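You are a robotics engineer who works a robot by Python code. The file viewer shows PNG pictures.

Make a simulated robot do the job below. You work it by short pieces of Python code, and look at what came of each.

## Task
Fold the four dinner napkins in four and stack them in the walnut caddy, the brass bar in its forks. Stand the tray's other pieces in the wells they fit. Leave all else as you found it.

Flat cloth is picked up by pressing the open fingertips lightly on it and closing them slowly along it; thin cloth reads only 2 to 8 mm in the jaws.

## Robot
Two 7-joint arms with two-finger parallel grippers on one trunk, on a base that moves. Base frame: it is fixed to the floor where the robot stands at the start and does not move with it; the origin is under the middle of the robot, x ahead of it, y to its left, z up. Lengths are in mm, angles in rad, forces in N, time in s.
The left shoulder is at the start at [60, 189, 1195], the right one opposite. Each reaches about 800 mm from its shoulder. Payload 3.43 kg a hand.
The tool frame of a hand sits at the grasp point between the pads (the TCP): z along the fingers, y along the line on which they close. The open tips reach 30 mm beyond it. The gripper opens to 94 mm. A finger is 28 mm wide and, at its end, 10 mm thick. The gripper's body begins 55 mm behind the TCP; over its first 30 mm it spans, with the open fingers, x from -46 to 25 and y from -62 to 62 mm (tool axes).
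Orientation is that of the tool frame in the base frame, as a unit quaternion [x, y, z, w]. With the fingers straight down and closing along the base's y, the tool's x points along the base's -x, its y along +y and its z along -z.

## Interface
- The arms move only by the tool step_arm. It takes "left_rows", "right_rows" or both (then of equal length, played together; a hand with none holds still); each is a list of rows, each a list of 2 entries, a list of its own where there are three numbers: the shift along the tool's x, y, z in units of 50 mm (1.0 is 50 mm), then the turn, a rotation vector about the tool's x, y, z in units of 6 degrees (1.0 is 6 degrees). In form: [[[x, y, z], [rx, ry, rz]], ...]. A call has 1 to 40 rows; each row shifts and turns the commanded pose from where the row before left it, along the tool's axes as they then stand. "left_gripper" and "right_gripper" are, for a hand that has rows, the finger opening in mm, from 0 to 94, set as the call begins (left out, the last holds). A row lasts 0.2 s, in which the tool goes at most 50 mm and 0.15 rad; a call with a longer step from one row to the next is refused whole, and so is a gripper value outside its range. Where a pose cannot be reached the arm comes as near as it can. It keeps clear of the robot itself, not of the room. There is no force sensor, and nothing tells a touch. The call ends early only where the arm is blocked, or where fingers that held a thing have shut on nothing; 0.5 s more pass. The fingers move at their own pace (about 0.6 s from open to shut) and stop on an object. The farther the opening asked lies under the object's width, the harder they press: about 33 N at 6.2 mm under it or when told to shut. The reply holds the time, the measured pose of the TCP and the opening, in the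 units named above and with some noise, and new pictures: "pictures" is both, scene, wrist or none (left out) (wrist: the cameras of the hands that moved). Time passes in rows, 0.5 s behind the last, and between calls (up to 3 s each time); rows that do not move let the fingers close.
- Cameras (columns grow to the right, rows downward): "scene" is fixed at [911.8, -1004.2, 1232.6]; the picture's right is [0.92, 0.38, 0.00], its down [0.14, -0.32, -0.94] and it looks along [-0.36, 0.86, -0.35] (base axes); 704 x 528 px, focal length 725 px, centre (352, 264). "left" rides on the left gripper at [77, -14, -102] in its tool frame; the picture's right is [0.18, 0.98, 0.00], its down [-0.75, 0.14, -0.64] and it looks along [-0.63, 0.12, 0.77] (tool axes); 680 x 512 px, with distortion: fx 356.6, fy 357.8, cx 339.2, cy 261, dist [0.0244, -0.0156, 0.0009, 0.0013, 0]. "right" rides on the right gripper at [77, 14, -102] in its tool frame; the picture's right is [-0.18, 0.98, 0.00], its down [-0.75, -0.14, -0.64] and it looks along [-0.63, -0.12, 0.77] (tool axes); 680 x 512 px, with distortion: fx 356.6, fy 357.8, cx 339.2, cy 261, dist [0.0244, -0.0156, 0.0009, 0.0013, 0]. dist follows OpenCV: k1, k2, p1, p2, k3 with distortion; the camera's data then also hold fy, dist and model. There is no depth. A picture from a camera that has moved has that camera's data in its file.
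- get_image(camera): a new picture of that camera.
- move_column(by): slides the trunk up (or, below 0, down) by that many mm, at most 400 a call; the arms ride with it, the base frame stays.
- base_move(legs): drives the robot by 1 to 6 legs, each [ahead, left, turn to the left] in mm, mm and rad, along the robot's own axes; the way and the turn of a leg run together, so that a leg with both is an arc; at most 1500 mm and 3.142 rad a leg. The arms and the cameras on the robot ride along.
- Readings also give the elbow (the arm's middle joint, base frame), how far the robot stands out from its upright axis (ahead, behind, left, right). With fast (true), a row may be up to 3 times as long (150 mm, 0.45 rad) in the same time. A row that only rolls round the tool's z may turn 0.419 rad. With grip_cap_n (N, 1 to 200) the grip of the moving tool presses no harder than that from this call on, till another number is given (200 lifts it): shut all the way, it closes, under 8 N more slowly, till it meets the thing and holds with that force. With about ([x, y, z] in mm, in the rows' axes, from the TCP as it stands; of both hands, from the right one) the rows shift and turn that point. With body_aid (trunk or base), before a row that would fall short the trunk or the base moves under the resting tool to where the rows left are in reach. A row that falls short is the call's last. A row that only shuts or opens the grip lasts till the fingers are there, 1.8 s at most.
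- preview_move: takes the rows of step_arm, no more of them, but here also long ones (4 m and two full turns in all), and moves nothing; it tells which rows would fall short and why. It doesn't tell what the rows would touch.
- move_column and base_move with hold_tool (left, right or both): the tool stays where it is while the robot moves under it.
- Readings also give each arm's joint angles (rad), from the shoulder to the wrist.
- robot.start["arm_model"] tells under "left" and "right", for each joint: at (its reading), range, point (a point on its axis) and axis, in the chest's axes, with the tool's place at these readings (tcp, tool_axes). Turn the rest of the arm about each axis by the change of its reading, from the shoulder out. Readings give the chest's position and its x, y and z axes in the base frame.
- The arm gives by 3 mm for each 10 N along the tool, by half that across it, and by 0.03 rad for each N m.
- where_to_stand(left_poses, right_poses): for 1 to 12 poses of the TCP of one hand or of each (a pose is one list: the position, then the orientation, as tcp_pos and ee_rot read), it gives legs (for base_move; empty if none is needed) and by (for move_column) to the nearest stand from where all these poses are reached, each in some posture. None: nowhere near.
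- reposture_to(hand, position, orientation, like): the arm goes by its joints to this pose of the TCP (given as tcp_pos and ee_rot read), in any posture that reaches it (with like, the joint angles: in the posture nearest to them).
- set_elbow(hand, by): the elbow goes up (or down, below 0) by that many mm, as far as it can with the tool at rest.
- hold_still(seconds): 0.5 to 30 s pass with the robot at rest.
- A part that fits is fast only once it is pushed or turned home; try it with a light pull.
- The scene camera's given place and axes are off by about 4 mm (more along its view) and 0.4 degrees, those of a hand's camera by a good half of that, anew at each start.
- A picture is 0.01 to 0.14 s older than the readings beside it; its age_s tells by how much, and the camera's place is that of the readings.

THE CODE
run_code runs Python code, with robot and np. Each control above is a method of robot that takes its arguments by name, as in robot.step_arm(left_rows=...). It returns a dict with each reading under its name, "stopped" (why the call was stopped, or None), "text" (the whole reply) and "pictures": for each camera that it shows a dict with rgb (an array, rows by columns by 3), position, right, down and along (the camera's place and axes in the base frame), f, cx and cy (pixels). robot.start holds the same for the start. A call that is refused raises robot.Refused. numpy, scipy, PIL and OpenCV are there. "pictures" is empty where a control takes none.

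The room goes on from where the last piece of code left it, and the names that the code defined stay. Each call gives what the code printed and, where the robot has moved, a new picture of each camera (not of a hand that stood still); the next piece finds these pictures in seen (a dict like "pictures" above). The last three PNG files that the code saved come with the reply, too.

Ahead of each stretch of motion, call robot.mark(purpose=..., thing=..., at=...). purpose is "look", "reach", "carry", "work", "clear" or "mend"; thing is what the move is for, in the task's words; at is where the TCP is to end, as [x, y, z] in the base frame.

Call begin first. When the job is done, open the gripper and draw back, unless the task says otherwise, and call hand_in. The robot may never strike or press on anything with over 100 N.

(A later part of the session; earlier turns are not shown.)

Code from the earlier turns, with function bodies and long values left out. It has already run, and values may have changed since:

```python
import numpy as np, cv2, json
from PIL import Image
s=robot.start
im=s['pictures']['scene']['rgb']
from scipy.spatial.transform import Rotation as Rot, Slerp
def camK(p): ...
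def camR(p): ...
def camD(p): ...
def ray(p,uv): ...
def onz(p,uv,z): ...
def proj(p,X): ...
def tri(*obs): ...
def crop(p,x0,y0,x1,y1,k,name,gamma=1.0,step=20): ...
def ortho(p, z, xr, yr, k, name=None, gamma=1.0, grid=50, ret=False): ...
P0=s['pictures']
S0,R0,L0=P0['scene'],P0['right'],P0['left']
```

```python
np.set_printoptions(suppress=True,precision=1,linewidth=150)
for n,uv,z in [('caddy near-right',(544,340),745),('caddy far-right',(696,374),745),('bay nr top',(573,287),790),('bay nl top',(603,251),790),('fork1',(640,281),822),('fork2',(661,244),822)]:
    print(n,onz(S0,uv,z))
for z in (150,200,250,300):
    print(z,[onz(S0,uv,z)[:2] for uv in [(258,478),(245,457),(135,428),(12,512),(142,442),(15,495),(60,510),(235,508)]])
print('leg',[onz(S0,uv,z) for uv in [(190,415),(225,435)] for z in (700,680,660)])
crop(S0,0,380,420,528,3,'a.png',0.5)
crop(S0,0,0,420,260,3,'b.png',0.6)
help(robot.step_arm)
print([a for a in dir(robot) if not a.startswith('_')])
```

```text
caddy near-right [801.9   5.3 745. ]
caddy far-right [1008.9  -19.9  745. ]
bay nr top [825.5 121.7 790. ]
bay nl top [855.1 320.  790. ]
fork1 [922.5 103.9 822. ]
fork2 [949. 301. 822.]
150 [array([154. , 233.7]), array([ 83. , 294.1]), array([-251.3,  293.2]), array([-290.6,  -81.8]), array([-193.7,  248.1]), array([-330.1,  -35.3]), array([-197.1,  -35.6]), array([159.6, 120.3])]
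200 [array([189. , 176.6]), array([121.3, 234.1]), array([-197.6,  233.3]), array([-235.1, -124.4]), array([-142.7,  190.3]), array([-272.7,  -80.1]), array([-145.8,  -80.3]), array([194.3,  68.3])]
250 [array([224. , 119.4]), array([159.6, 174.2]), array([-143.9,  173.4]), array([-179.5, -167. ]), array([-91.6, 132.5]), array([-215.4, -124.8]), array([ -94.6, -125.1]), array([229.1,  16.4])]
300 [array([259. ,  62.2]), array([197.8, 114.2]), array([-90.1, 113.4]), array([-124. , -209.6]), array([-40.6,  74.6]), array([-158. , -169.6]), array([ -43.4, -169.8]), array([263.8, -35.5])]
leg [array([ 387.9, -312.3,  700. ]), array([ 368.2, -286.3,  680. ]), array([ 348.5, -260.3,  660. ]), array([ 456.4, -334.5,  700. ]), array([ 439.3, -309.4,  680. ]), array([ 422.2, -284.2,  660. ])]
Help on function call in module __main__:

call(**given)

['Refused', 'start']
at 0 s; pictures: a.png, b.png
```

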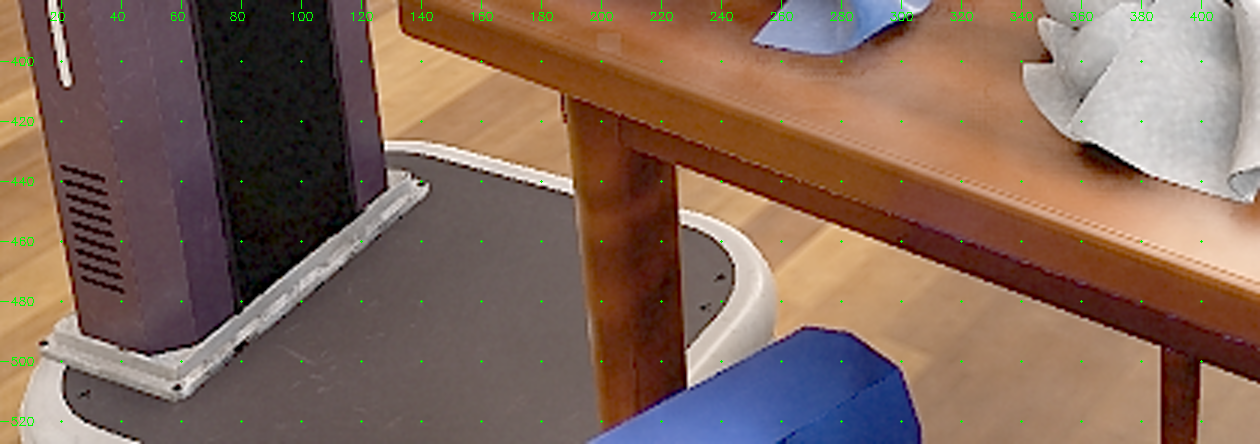

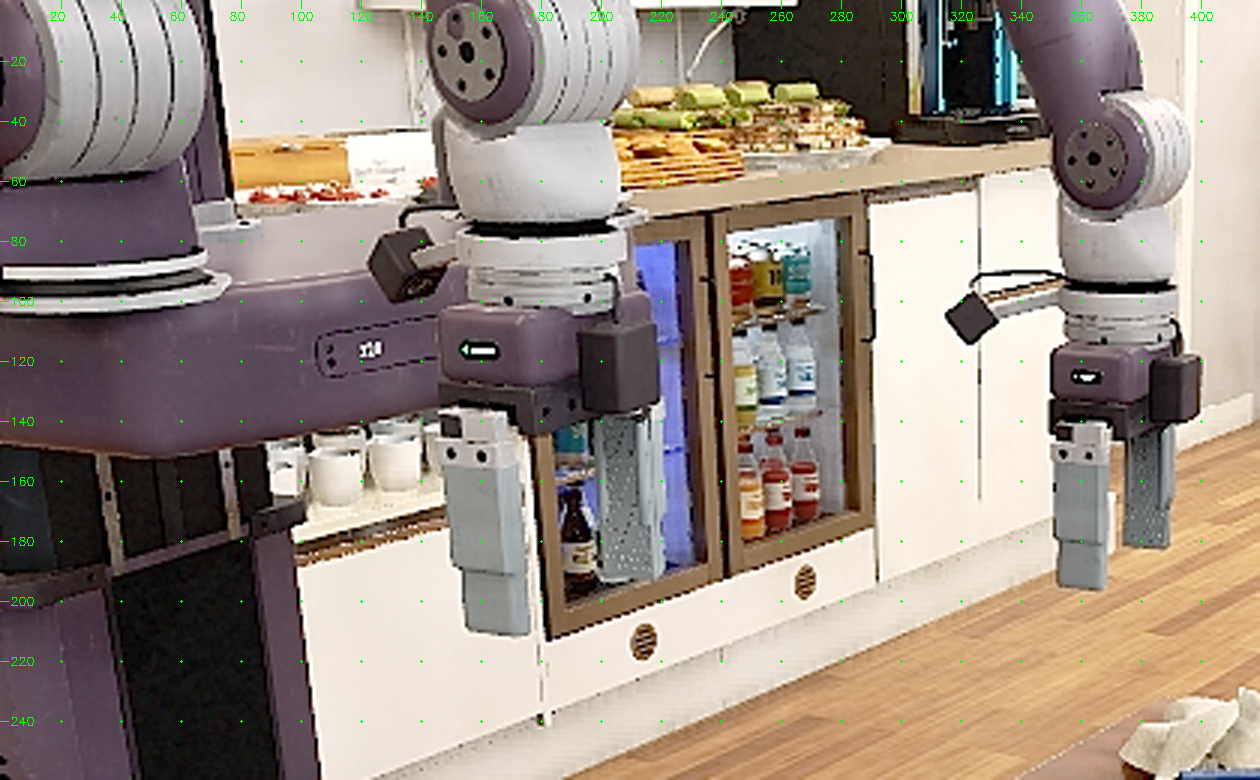

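```python
from scipy.optimize import least_squares
from scipy.interpolate import PchipInterpolator
AM=s['arm_model']
def fk(h,q):
    m=AM[h]; R=np.eye(3); t=np.zeros(3); pts=[]
    for i in range(7):
        a=np.array(m['axis'][i]);a=a/np.linalg.norm(a);p=np.array(m['point'][i])
        pts.append(R@p+t)
        Ri=Rot.from_rotvec(a*(q[i]-m['at'][i])).as_matrix()
        t=t+R@(p-Ri@p); R=R@Ri
    return R@np.array(m['tcp'])+t, R@np.array(m['tool_axes']).T, np.array(pts)
def ik(h,p,R,base=(0,0,0),cz=1195,q0=None):
    Rb=Rot.from_euler('z',base[2]).as_matrix()
    pc=Rb.T@(np.array(p,float)-[base[0],base[1],cz]); Rc=Rb.T@R.as_matrix()
    rg=np.array(AM[h]['range']); q0=np.array(AM[h]['at'] if q0 is None else q0)
    def f(q):
        a,b,_=fk(h,q); return np.r_[a-pc,200*Rot.from_matrix(b.T@Rc).as_rotvec(),0.3*(q-q0)]
    r=least_squares(f,np.clip(q0,rg[:,0]+.04,rg[:,1]-.04),bounds=(rg[:,0]+.03,rg[:,1]-.03))
    return round(float(np.linalg.norm(r.fun[:6])),1),[round(float(x),2) for x in r.x]
D=np.pi/180
R_DOWN=Rot.from_matrix(np.diag([-1.,1,-1]))
def down(yaw,tilt=0,az=0):
    # fingers down, turned by yaw (deg) about vertical; then tips swung by tilt (deg) toward azimuth az (deg)
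    ax=np.array([np.sin(az*D),-np.cos(az*D),0])
    return Rot.from_rotvec(ax*tilt*D)*Rot.from_euler('z',yaw*D)*R_DOWN
def ori(z,x):
    z=np.array(z,float);z/=np.linalg.norm(z);x=np.array(x,float);x-=z*(x@z);x/=np.linalg.norm(x)
    return Rot.from_matrix(np.array([x,np.cross(z,x),z]).T)
def meas(r,h): return np.array(r[h+'_tcp_pos'],float),Rot.from_quat(r[h+'_ee_rot'])
last=s
cmd={h:meas(s,h) for h in('left','right')}
def sync(r=None,hs=('left','right')):
    for h in hs: cmd[h]=meas(r or last,h)
def plan(wps,v=40,w=0.12,ease=True,nmin=1):
    hs=list(wps); n=len(wps[hs[0]])
    P={h:np.array([cmd[h][0]]+[np.array(a[0],float) for a in wps[h]]) for h in hs}
    Q={}
    for h in hs:
        l=[cmd[h][1]]
        for a in wps[h]: l.append(l[-1] if a[1] is None else a[1])
        Q[h]=Rot.concatenate(l)
    vs=np.broadcast_to(v,(n,))
    L=[max(1e-3,max(max(np.linalg.norm(P[h][i+1]-P[h][i])/vs[i],(Q[h][i].inv()*Q[h][i+1]).magnitude()/w) for h in hs)) for i in range(n)]
    T=np.r_[0,np.cumsum(L)]
    N=max(nmin,int(np.ceil(T[-1]+(1.0 if ease and T[-1]>1.5 else 0))))
    while True:
        wts=np.ones(N)
        if ease and N>2: wts[0]=wts[-1]=0.5
        ts=np.clip(np.r_[0,np.cumsum(wts)]/wts.sum()*T[-1],0,T[-1])
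        rows={};ok=True;traj={}
        for h in hs:
            ps=PchipInterpolator(T,P[h])(ts); qs=Slerp(T,Q[h])(ts); rr=[]
            for i in range(N):
                d=qs[i].inv().apply(ps[i+1]-ps[i]); a=(qs[i].inv()*qs[i+1]).as_rotvec()
                if np.linalg.norm(d)>49 or np.linalg.norm(a)>0.147: ok=False
                rr.append([(d/50).tolist(),(a/(6*D)).tolist()])
            rows[h]=rr;traj[h]=(ps,qs)
        if ok: return rows,traj
        N+=1
def report(r,hs=('left','right')):
    for h in hs:
        p,q=meas(r,h)
        print(h,'pos',p,'err',p-cmd[h][0],'aerr %.3f'%(cmd[h][1].inv()*q).magnitude(),'grip',r[h+'_grip_width'],'q',r[h+'_joint angles'])
    if r['stopped']: print('STOPPED:',r['stopped'])
def prev(L=None,R=None,**k):
    wps={h:x for h,x in(('left',L),('right',R)) if x}
    rows,_=plan(wps,**k)
    r=robot.preview_move(**{h+'_rows':rows[h] for h in rows}); print(len(list(rows.values())[0]),'rows:',r['text'][:900]); return r
def go(L=None,R=None,gl=None,gr=None,v=40,w=0.12,ease=True,nmin=1,pics=None,quiet=False,**kw):
    global last
    wps={h:x for h,x in(('left',L),('right',R)) if x}
    rows,traj=plan(wps,v,w,ease,nmin); N=len(list(rows.values())[0])
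    for i in range(0,N,40):
        a={h+'_rows':rows[h][i:i+40] for h in rows}
        if gl is not None: a['left_gripper']=gl
        if gr is not None: a['right_gripper']=gr
        if pics and i+40>=N: a['pictures']=pics
        last=r=robot.step_arm(**a,**kw)
        for h in rows: j=min(N,i+40); cmd[h]=(traj[h][0][j],traj[h][1][j])
        if r['stopped']:
            report(r,list(rows)); print(r['text'][:600]); sync(r,list(rows)); raise RuntimeError('stopped')
    if not quiet: report(r,list(rows))
    return r
def here(h): return [(cmd[h][0],cmd[h][1])]
def base_to(x,y,th,**kw):
    global last
    bx,by,bt=last['robot x, y, heading']; dth=th-bt
    d=Rot.from_euler('z',-bt).apply([x-bx,y-by,0])
    if abs(dth)>1e-3:
        A=np.array([[np.sin(dth),-(1-np.cos(dth))],[1-np.cos(dth),np.sin(dth)]])/dth
        d=np.linalg.solve(A,d[:2])
    last=r=robot.base_move(legs=[[float(d[0]),float(d[1]),float(dth)]],**kw); sync(r)
    print('base',r['robot x, y, heading'],r['stopped']); return r
def column(by,**kw):
    global last
    last=r=robot.move_column(by=by,**kw); sync(r); print('chest',r['chest position'],r['stopped']); return r
def img(c): return robot.get_image(camera=c)['pictures'][c]
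def mark(p,t,at): robot.mark(purpose=p,thing=t,at=[float(x) for x in at])
for b in [(0,0,0),(0,0,-.135),(30,0,-.135),(30,-20,-.2)]:
    print(b,ik('left',(520,-148,770),down(-56),b),ik('right',(490,-285,770),down(10),b))
b=(30,0,-.135)
for t in (0,25,45):
    print(t,ik('left',(365,130,790),down(-98,t,-8),b),ik('right',(325,-150,790),down(82,t,-8),b))
    print(t,ik('left',(365,130,1100),down(-98,t,-8),b),ik('right',(325,-150,1100),down(82,t,-8),b))
print(robot.get_image(camera='scene').keys())
```

```text
(0, 0, 0) (15.1, [-0.63, 1.88, -0.21, 0.49, 0.0, 0.93, -0.35]) (0.0, [0.22, 1.3, 0.19, 1.28, -0.0, 0.36, -0.39])
(0, 0, -0.135) (0.0, [-0.51, 1.78, -0.09, 0.52, 0.0, 0.93, -0.33]) (0.0, [0.06, 1.37, 0.13, 1.18, 0.0, 0.46, -0.37])
(30, 0, -0.135) (0.0, [-0.54, 1.56, 0.08, 0.76, 0.0, 0.74, -0.3]) (0.0, [0.07, 1.29, 0.2, 1.31, 0.0, 0.34, -0.38])
(30, -20, -0.2) (0.0, [-0.45, 1.43, 0.18, 0.92, 0.0, 0.61, -0.33]) (0.0, [-0.05, 1.31, 0.18, 1.27, 0.0, 0.38, -0.33])
0 (0.0, [-0.06, 0.81, 0.79, 1.73, 0.0, -0.18, -1.52]) (0.0, [-0.3, 0.92, 0.59, 1.83, -0.0, -0.2, -1.26])
0 (0.0, [-0.06, -0.06, 0.33, 2.22, -0.0, 0.66, -1.52]) (0.0, [-0.3, 0.04, 0.19, 2.26, 0.0, 0.64, -1.26])
25 (0.0, [-0.09, 0.76, 1.08, 1.74, 0.05, -0.87, -1.53]) (0.0, [-0.45, 0.93, 0.8, 1.89, 0.24, -0.89, -1.31])
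25 (0.0, [-0.09, -0.27, 0.36, 2.54, -0.4, 0.09, -1.1]) (0.0, [-0.44, -0.28, 0.45, 2.43, -0.89, 0.24, -0.28])
45 (0.0, [-0.13, 0.88, 1.28, 1.57, 0.09, -1.37, -1.5]) (0.0, [-0.63, 1.09, 0.91, 1.79, 0.45, -1.34, -1.19])
45 (32.5, [-0.17, -0.28, 0.62, 2.54, -2.83, 0.47, 1.42]) (11.9, [-0.66, -0.28, 0.59, 2.54, 0.99, -0.57, -1.96])
dict_keys(['stopped', 'text', 'taken', 'pictures'])
at 0 s; pictures: none, as the robot has not moved
```

```python
mark('reach','blue napkin',(520,-148,880))
base_to(25,0,-0.135)
report(last)
r=go(L=[((505,0,950),down(-32)),((520,-148,890),down(-56))],R=[((410,-285,950),down(0)),((488,-295,880),down(10))],gl=44,gr=44)
```

```text
base [17.5, 3.1, -0.138] None
left pos [504.3 101.7 935.8] err [0. 0. 0.] aerr 0.000 grip 94.0 q [-0.058, 0.639, 0.424, 1.62, -0.01, 0.454, 0.072]
right pos [ 335.8 -267.3  998.1] err [0. 0. 0.] aerr 0.000 grip 94.0 q [0.115, 0.311, 0.344, 2.176, -0.01, 0.314, -0.096]
left pos [ 518.5 -147.6  891.5] err [-1.5  0.4  1.5] aerr 0.005 grip 44.4 q [-0.534, 1.141, 0.197, 1.011, 0.003, 0.791, -0.309]
right pos [ 486.4 -294.9  880.8] err [-1.6  0.1  0.8] aerr 0.007 grip 44.0 q [0.089, 0.939, 0.255, 1.491, 0.0, 0.449, -0.403]
at 4 s; pictures: scene, right, left
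```

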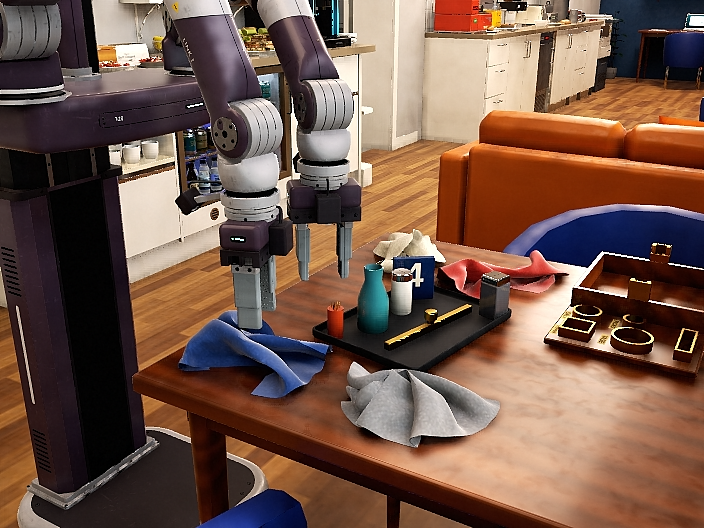

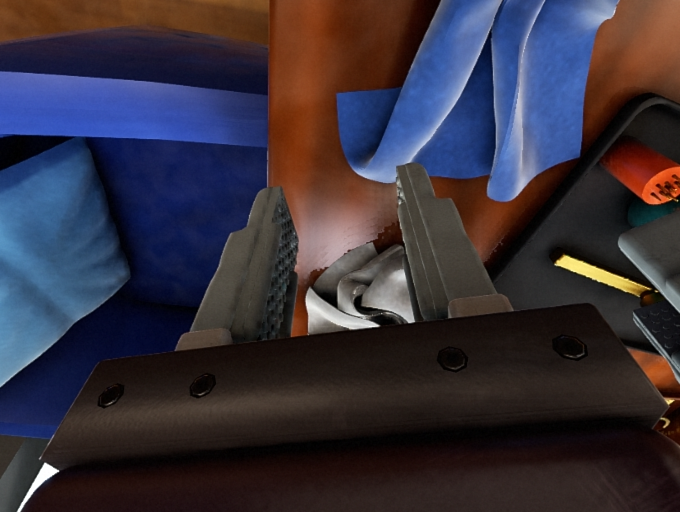

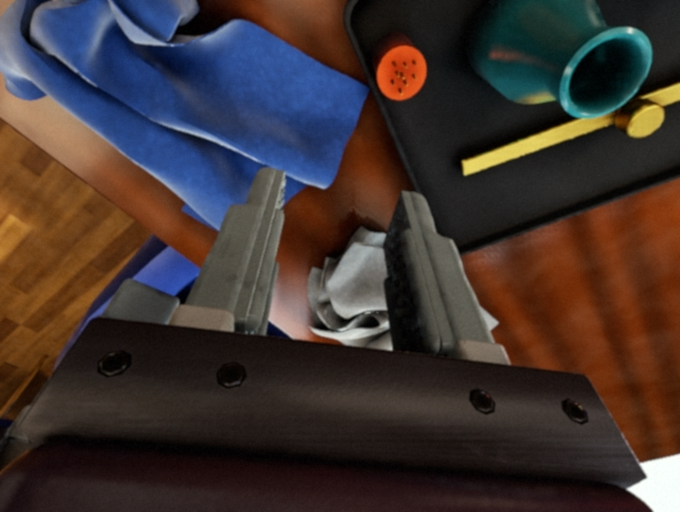

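```python
P1=dict(seen); S1,R1,L1=P1['scene'],P1['right'],P1['left']
print('A',tri((R0,(298.5,206.5)),(R1,(336.5,93))),tri((R0,(298.5,206.5)),(R1,(336.5,93)),(S0,(250.5,393.3))))
print('B',tri((R0,(446,213.5)),(L1,(369,88))),tri((R0,(446,213.5)),(R1,(581,157))),tri((R1,(581,157)),(L1,(369,88))),tri((R0,(446,213.5)),(L1,(369,88)),(R1,(581,157)),(S0,(332,351))))
print('bar end',tri((R0,(456,275)),(R1,(555,263)),(L1,(464,175))))
print('picks top',tri((R1,(664,186)),(L1,(401,73)),(S0,(335,308))))
print('vase top',tri((L1,(607,72)),(S0,(373.5,267))))
ortho(R1,742,(400,620),(-360,-60),4,'a.png',0.7,grid=20)
ortho(L1,742,(400,620),(-360,-60),4,'b.png',0.7,grid=20)
```

```text
A (array([ 473.6, -298.2,  741.5]), [0.5, 0.5]) (array([ 473.2, -297.4,  744. ]), [0.6, 1.2, 1.5])
B (array([ 526. , -126.1,  725.2]), [1.4, 1.4]) (array([ 514.7, -130.9,  744.9]), [0.9, 0.9]) (array([ 521.6, -123.3,  735. ]), [1.4, 1.4]) (array([ 519.3, -126.8,  735.7]), [2.6, 4.7, 2.5, 5.1])
bar end (array([ 612.8, -114.8,  746.5]), [4.3, 3.1, 3.1])
picks top (array([ 513.2, -103.3,  791.3]), [2.5, 4.4, 3.9])
vase top (array([551.8, -47. , 846.2]), [4.4, 4.4])
at 4 s; pictures: a.png, b.png
```

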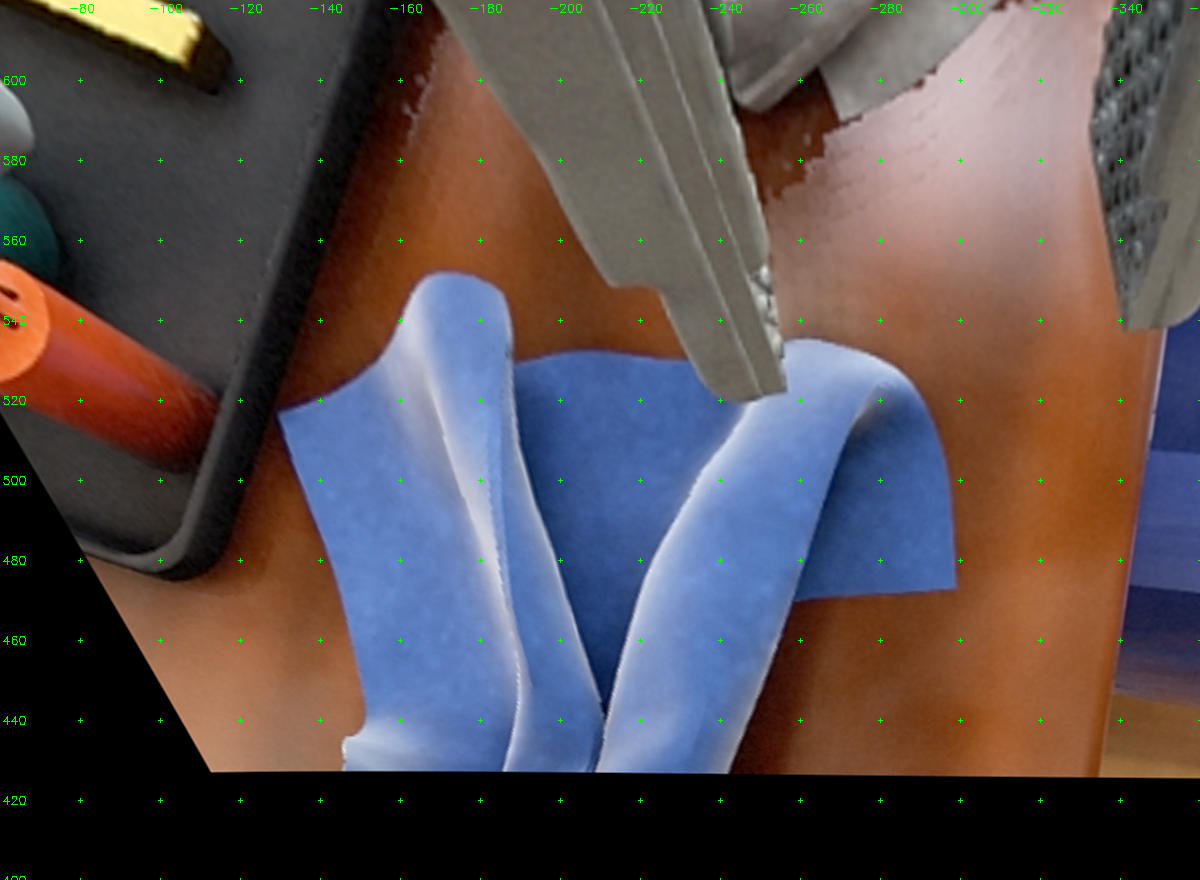

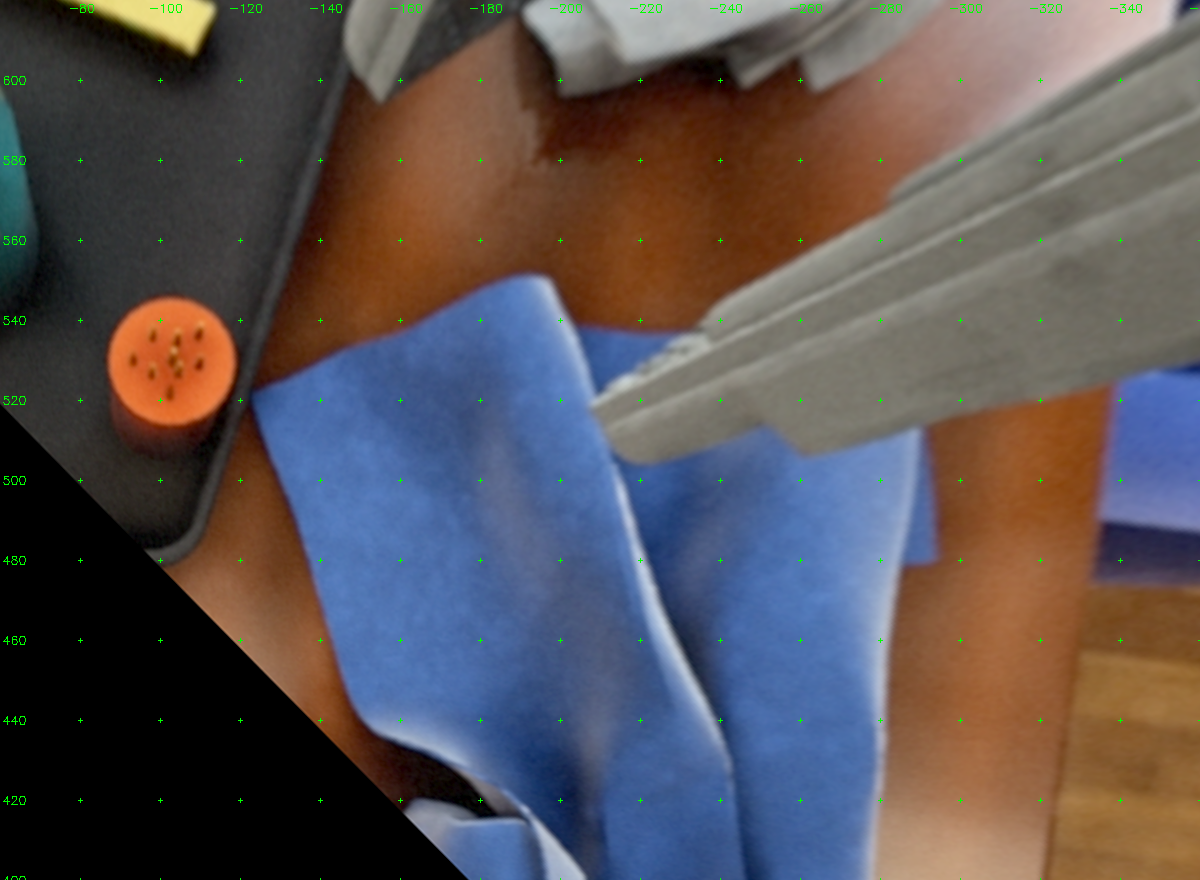

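```python
def tips(r,h,w=None):
    p,q=meas(r,h); w=r[h+'_grip_width'] if w is None else w
    pts=[[sx*14,sy*(w/2+t),30] for sy in(-1,1) for sx,t in((1,0),(1,10),(-1,10),(-1,0))]
    return p+q.apply(pts)
def over(p,polys,x0,y0,x1,y1,k,gamma=0.7):
    c=(255*(p['rgb'][y0:y1,x0:x1]/255.)**gamma).astype(np.uint8); c=cv2.resize(c,None,fx=k,fy=k,interpolation=cv2.INTER_CUBIC)
    for X in polys:
        uv=(proj(p,X)-[x0,y0]+0.5)*k
        cv2.polylines(c,[uv.astype(np.int32)],True,(0,255,0),1)
    return c
tl,tr=tips(last,'left'),tips(last,'right')
a=over(L1,[tl[:4],tl[4:]],230,140,470,300,4); b=over(R1,[tr[:4],tr[4:]],230,140,470,300,4)
Image.fromarray(np.vstack([a,b])).save('a.png')
c=over(S1,[tl[:4],tl[4:],tr[:4],tr[4:]],210,230,370,345,7); Image.fromarray(c).save('b.png')
```

```text
at 4 s; pictures: a.png, b.png
```

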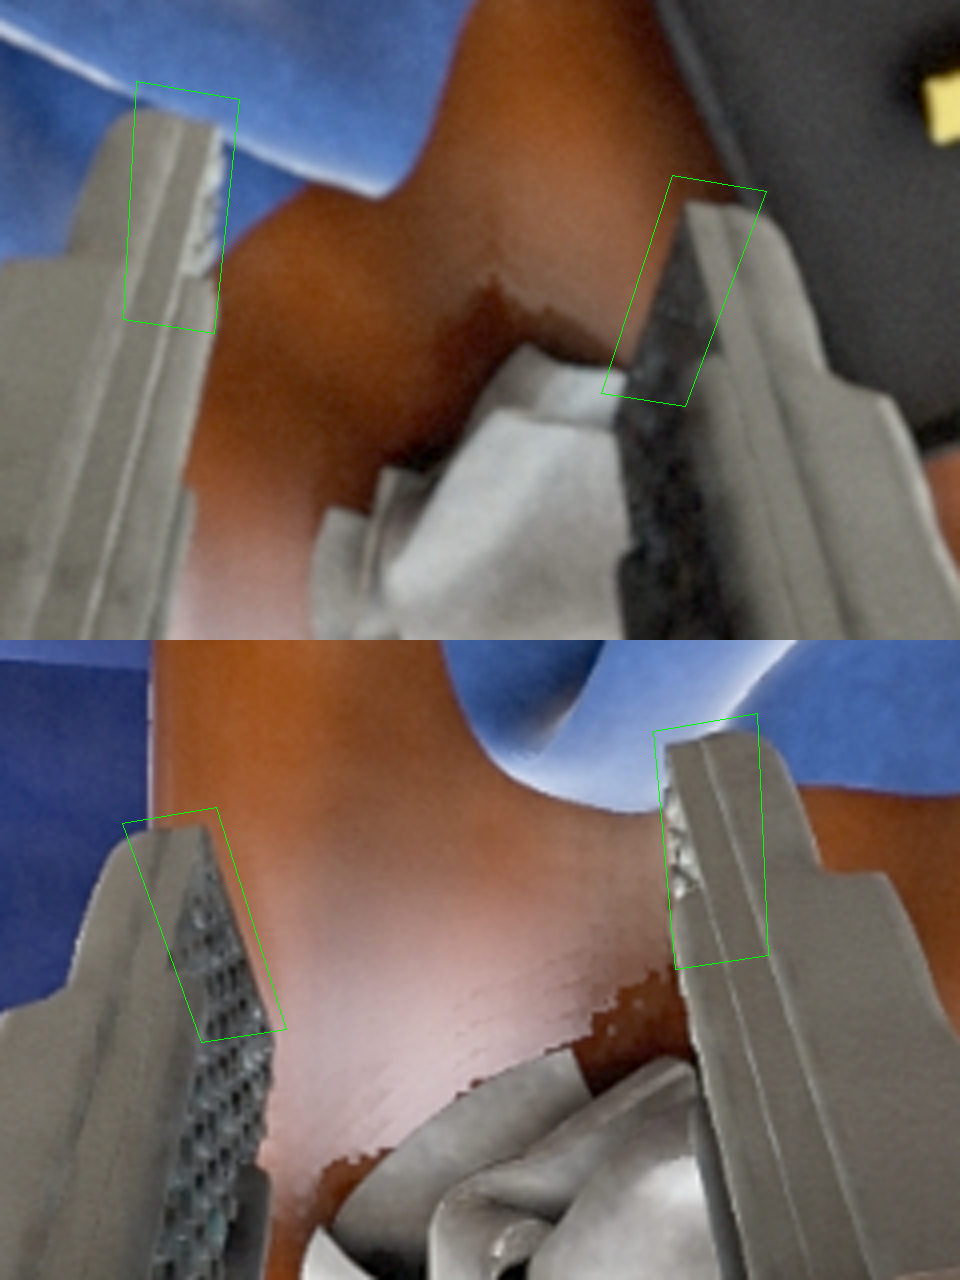

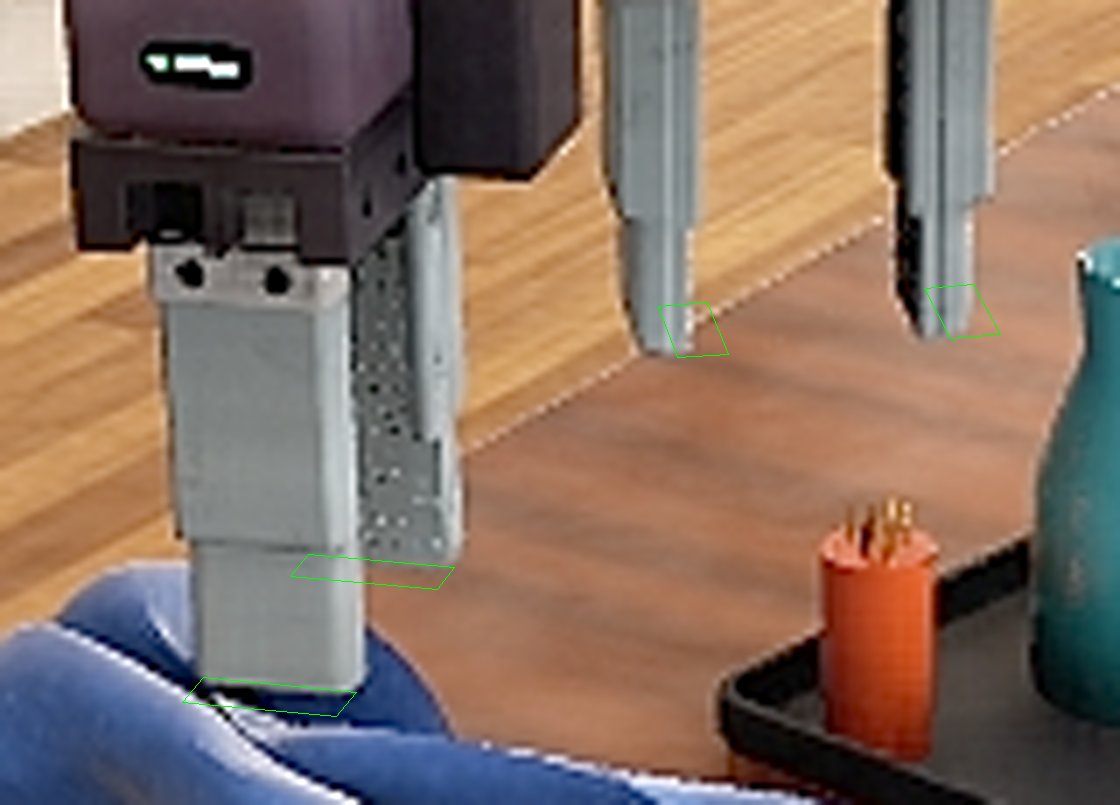

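```python
mark('reach','blue napkin',(516.7,-156.5,771))
r=go(L=[((517,-156.5,820),down(-67)),((517,-156.5,771),down(-67))],gl=40,v=[35,20])
```

```text
left pos [ 515.8 -156.6  772.3] err [-1.2 -0.1  1.3] aerr 0.004 grip 40.3 q [-0.55, 1.541, 0.129, 0.703, 0.002, 0.763, -0.483]
at 6 s; pictures: scene, left
```

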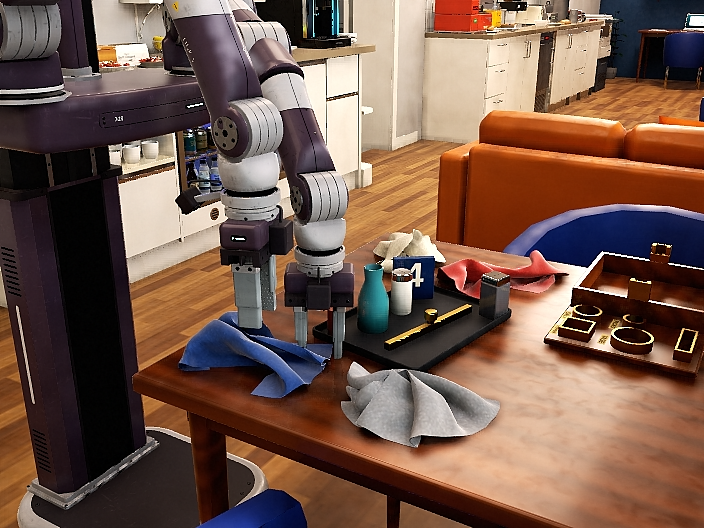

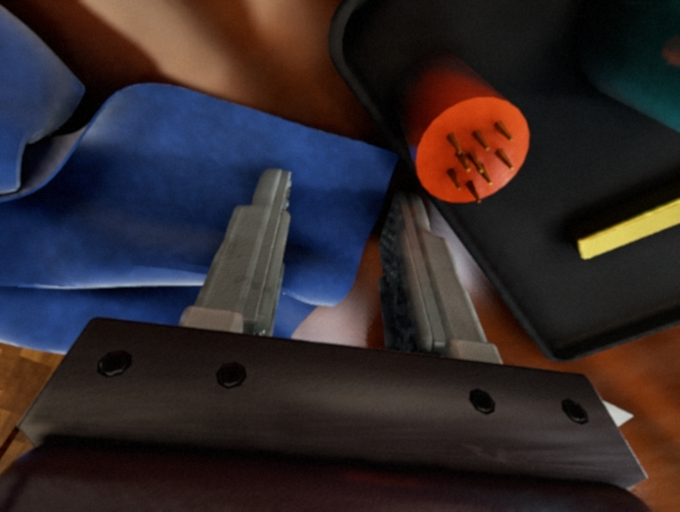

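```python
L2=seen['left']
print('B',tri((L1,(369,88)),(L2,(398,155))))
print('bar end',tri((L1,(464,175)),(L2,(583,258))))
for z in (768,765,762):
    r=go(L=[((517,-156.5,z),None)])
    if r['left_tcp_pos'][2]-z>3: break
```

```text
B (array([ 517.8, -121.2,  756.6]), [0.3, 0.3])
bar end (array([ 605.9, -112. ,  762.1]), [0.4, 0.4])
left pos [ 516.  -156.9  771.9] err [-1.  -0.4  3.9] aerr 0.004 grip 40.3 q [-0.55, 1.548, 0.126, 0.696, 0.002, 0.768, -0.483]
at 7 s; pictures: scene
```

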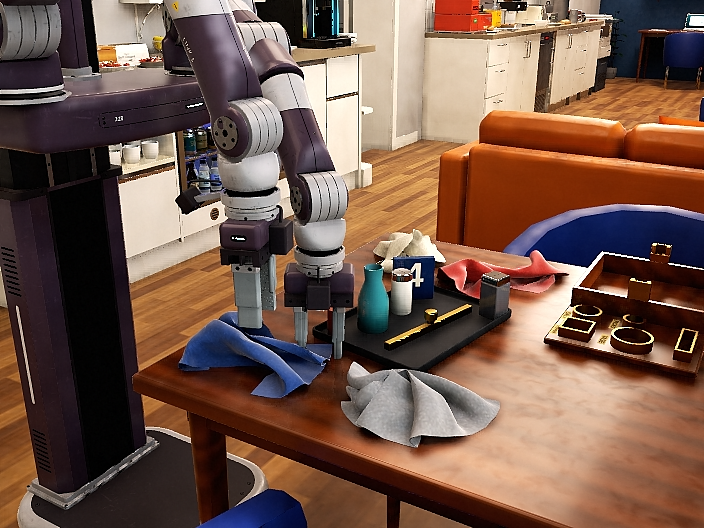

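```python
r=go(L=[((517,-156.5,769),None)],gl=0,nmin=6,ease=False,grip_cap_n=30)
```

```text
left pos [ 516.3 -156.7  772.1] err [-0.7 -0.2  3.1] aerr 0.005 grip 2.2 q [-0.55, 1.55, 0.122, 0.693, 0.003, 0.771, -0.487]
at 8 s; pictures: scene, left
```

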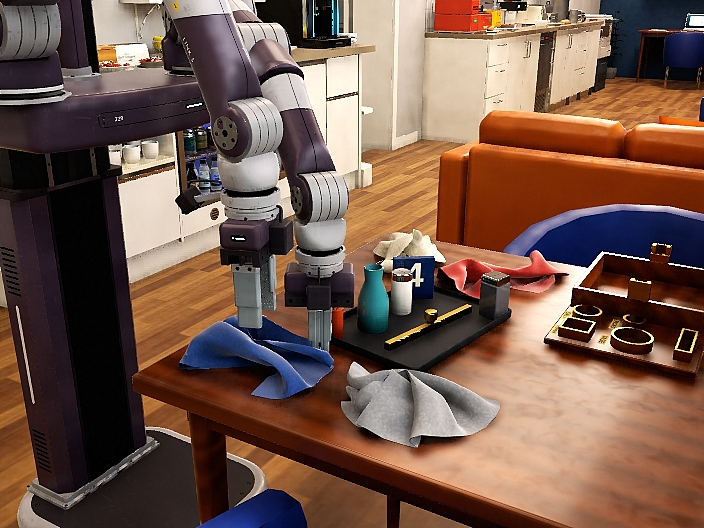

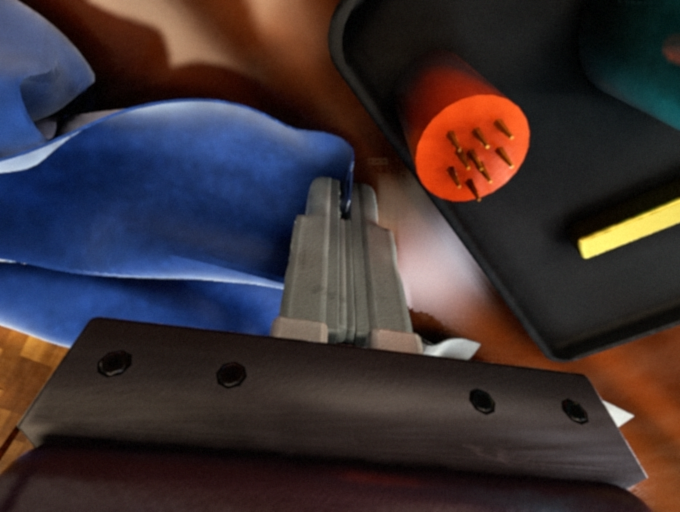

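```python
mark('work','blue napkin',(480,-110,910))
r=go(L=[((512,-156,820),down(-70)),((480,-110,910),down(-82))],v=30)
```

```text
left pos [ 478.6 -109.7  911.5] err [-1.4  0.3  1.5] aerr 0.002 grip 2.2 q [-0.525, 0.874, 0.353, 1.293, -0.003, 0.62, -0.764]
at 10 s; pictures: scene, left
```

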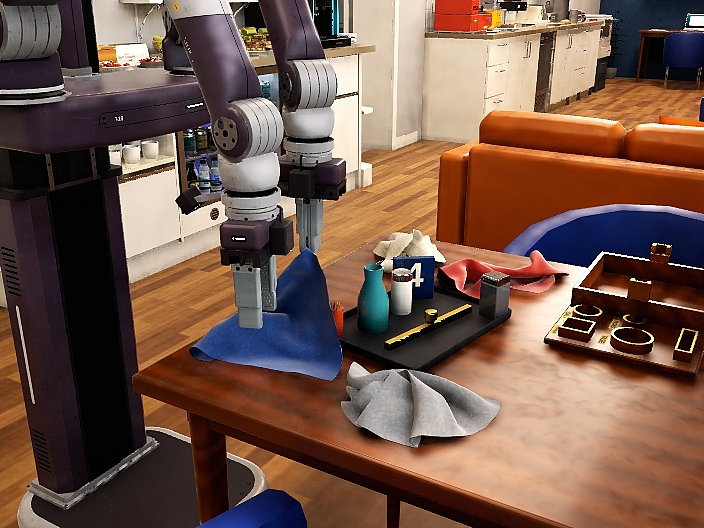

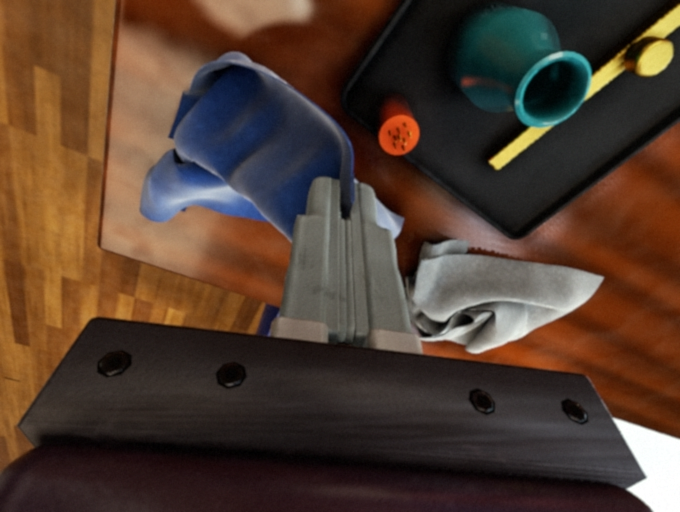

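```python
S2=seen['scene'];L3=seen['left'];R2=img('right')
crop(R2,200,0,680,360,3,'a.png',0.7)
crop(S2,170,230,400,420,6,'b.png',0.6)
```

```text
at 11 s; pictures: a.png, b.png
```

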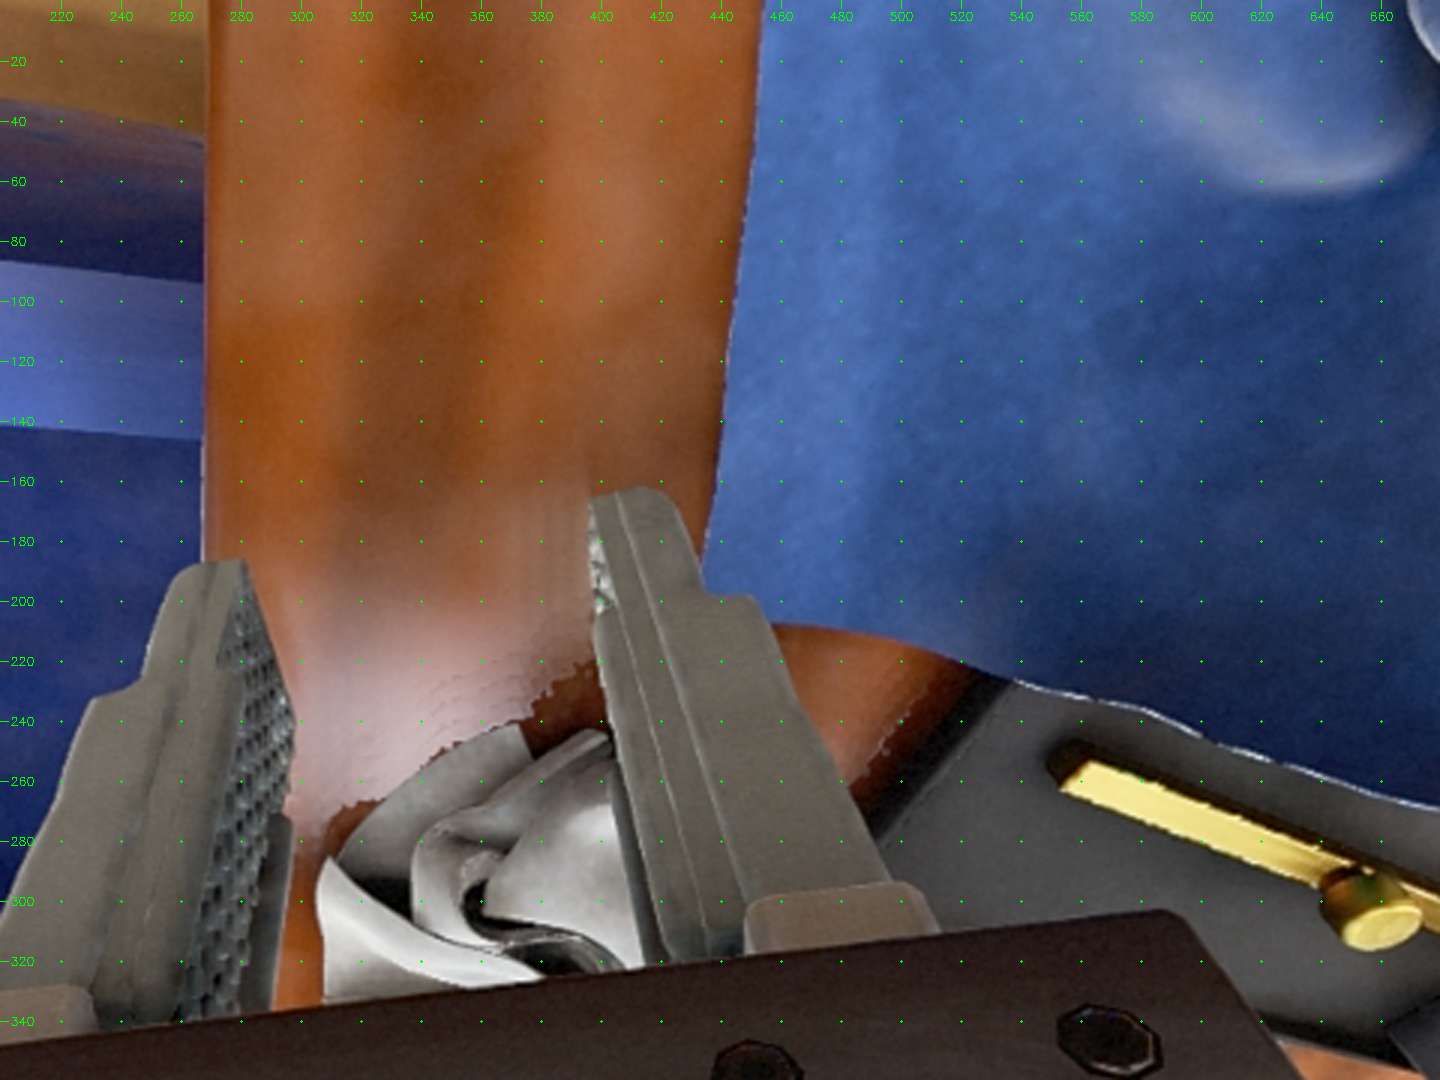

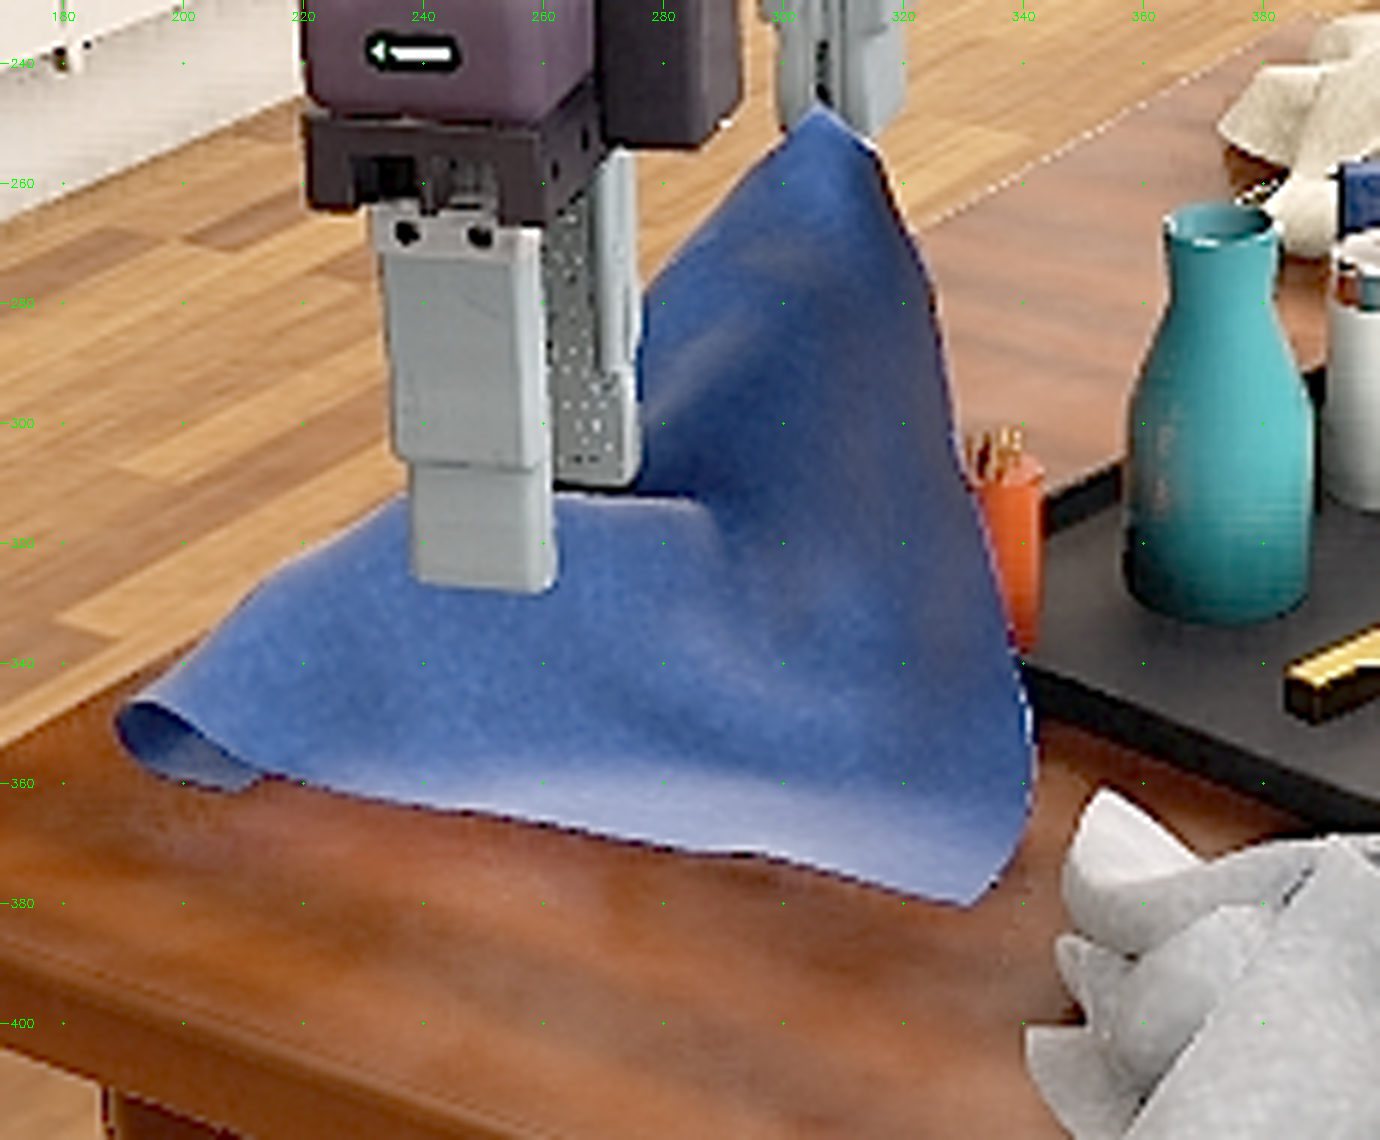

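```python
for uv in [(331,380),(338,372),(342,358),(300,373),(213,358)]: print(onz(S2,uv,741))
for uv in [(432,200),(460,207),(490,211),(450,30)]: print('R',onz(R2,uv,742))
mark('reach','blue napkin',(540,-215,855))
r=go(L=[((440,-75,895),down(-75))],R=[((540,-222,855),down(88))],gr=40,w=0.14)
```

```text
[ 554.1 -219.4  741. ]
[ 554.  -195.6  741. ]
[ 542.9 -156.   741. ]
[ 506.8 -218.3  741. ]
[ 372.4 -227.1  741. ]
R [ 551.1 -226.   742. ]
R [ 557.6 -203.2  742. ]
R [ 561.4 -179.   742. ]
R [ 441.  -233.7  742. ]
left pos [438.8 -74.5 896.4] err [-1.2  0.5  1.4] aerr 0.006 grip 2.2 q [-0.518, 0.752, 0.466, 1.484, -0.002, 0.438, -0.656]
right pos [ 538.9 -221.1  856.9] err [-1.1  0.9  1.9] aerr 0.006 grip 40.0 q [-0.082, 1.117, 0.197, 1.251, 0.005, 0.571, -1.592]
at 14 s; pictures: scene, right, left
```

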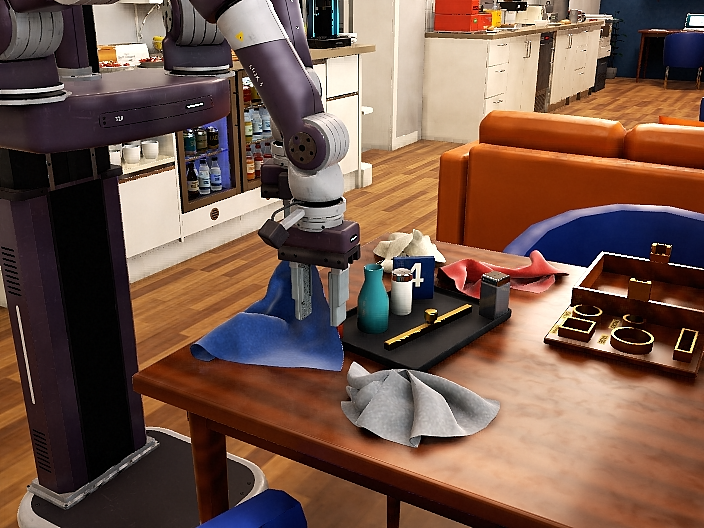

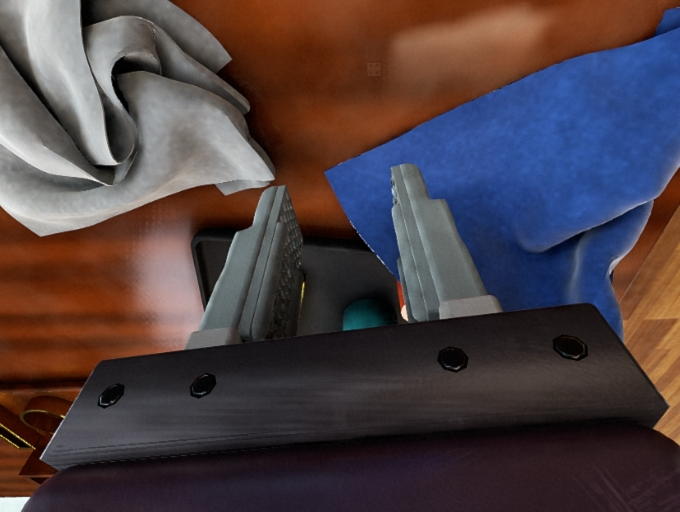

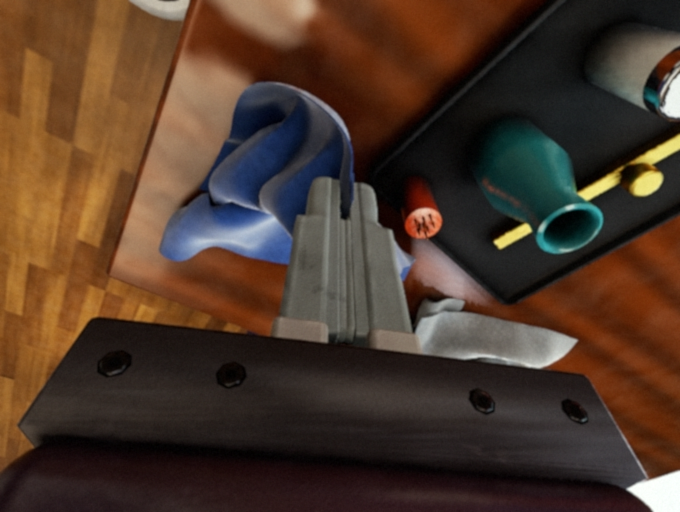

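```python
R3=seen['right'];S3=seen['scene']
print(tri((R3,(324,171)),(S3,(340.5,371.5))))
ortho(R3,742,(440,640),(-300,-100),4,'a.png',0.7,grid=20)
ortho(R3,760,(560,800),(-360,-120),4,'b.png',0.9,grid=20)
```

```text
(array([ 556.6, -197.9,  742.5]), [2.2, 2.2])
at 14 s; pictures: a.png, b.png
```

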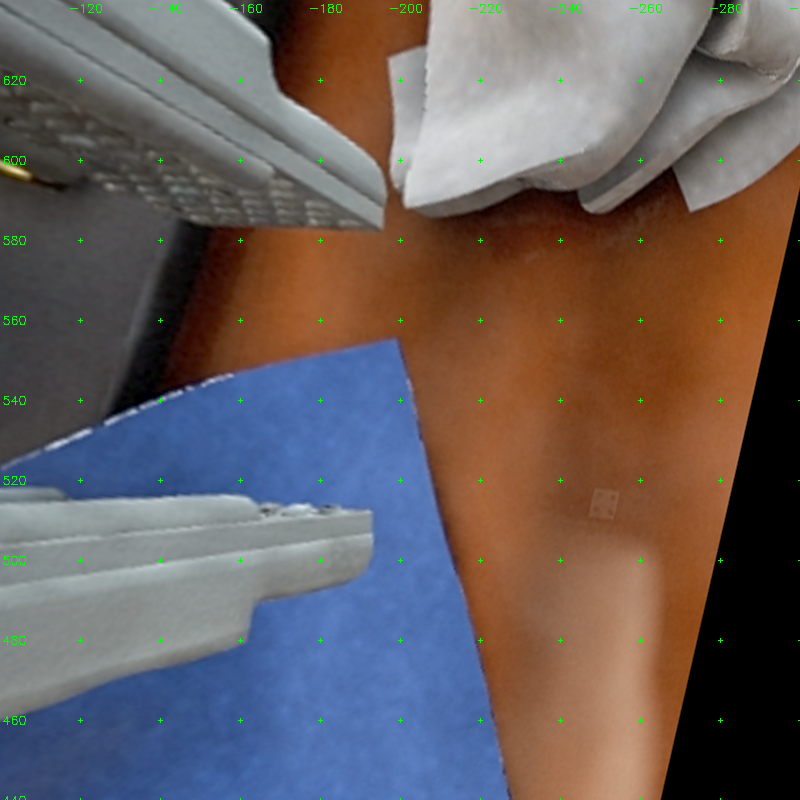

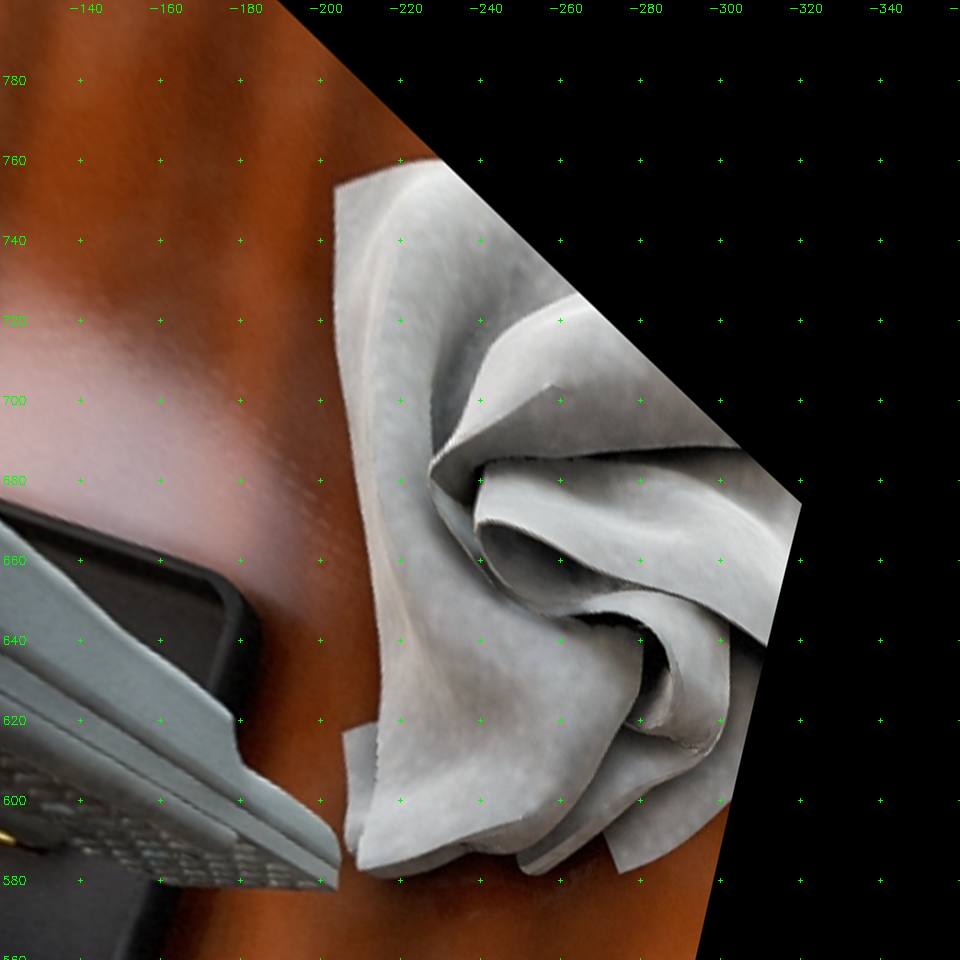

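```python
mark('reach','blue napkin',(535,-185,768))
r=go(R=[((535,-187,805),down(103)),((535,-185,768),down(103))],v=[30,18],w=0.14)
z=768
while r['right_tcp_pos'][2]-z<2.8 and z>760:
    z-=2; r=go(R=[((535,-185,z),None)])
r=go(R=here('right'),gr=0,nmin=6,ease=False,grip_cap_n=30)
```

```text
right pos [ 534.4 -184.3  772.1] err [-0.6  0.7  4.1] aerr 0.006 grip 40.0 q [-0.161, 1.354, 0.201, 1.075, -0.002, 0.506, -1.777]
right pos [ 534.6 -184.2  771.9] err [-0.4  0.8  3.9] aerr 0.009 grip 3.3 q [-0.162, 1.354, 0.201, 1.075, -0.009, 0.504, -1.77]
at 22 s; pictures: scene, right
```

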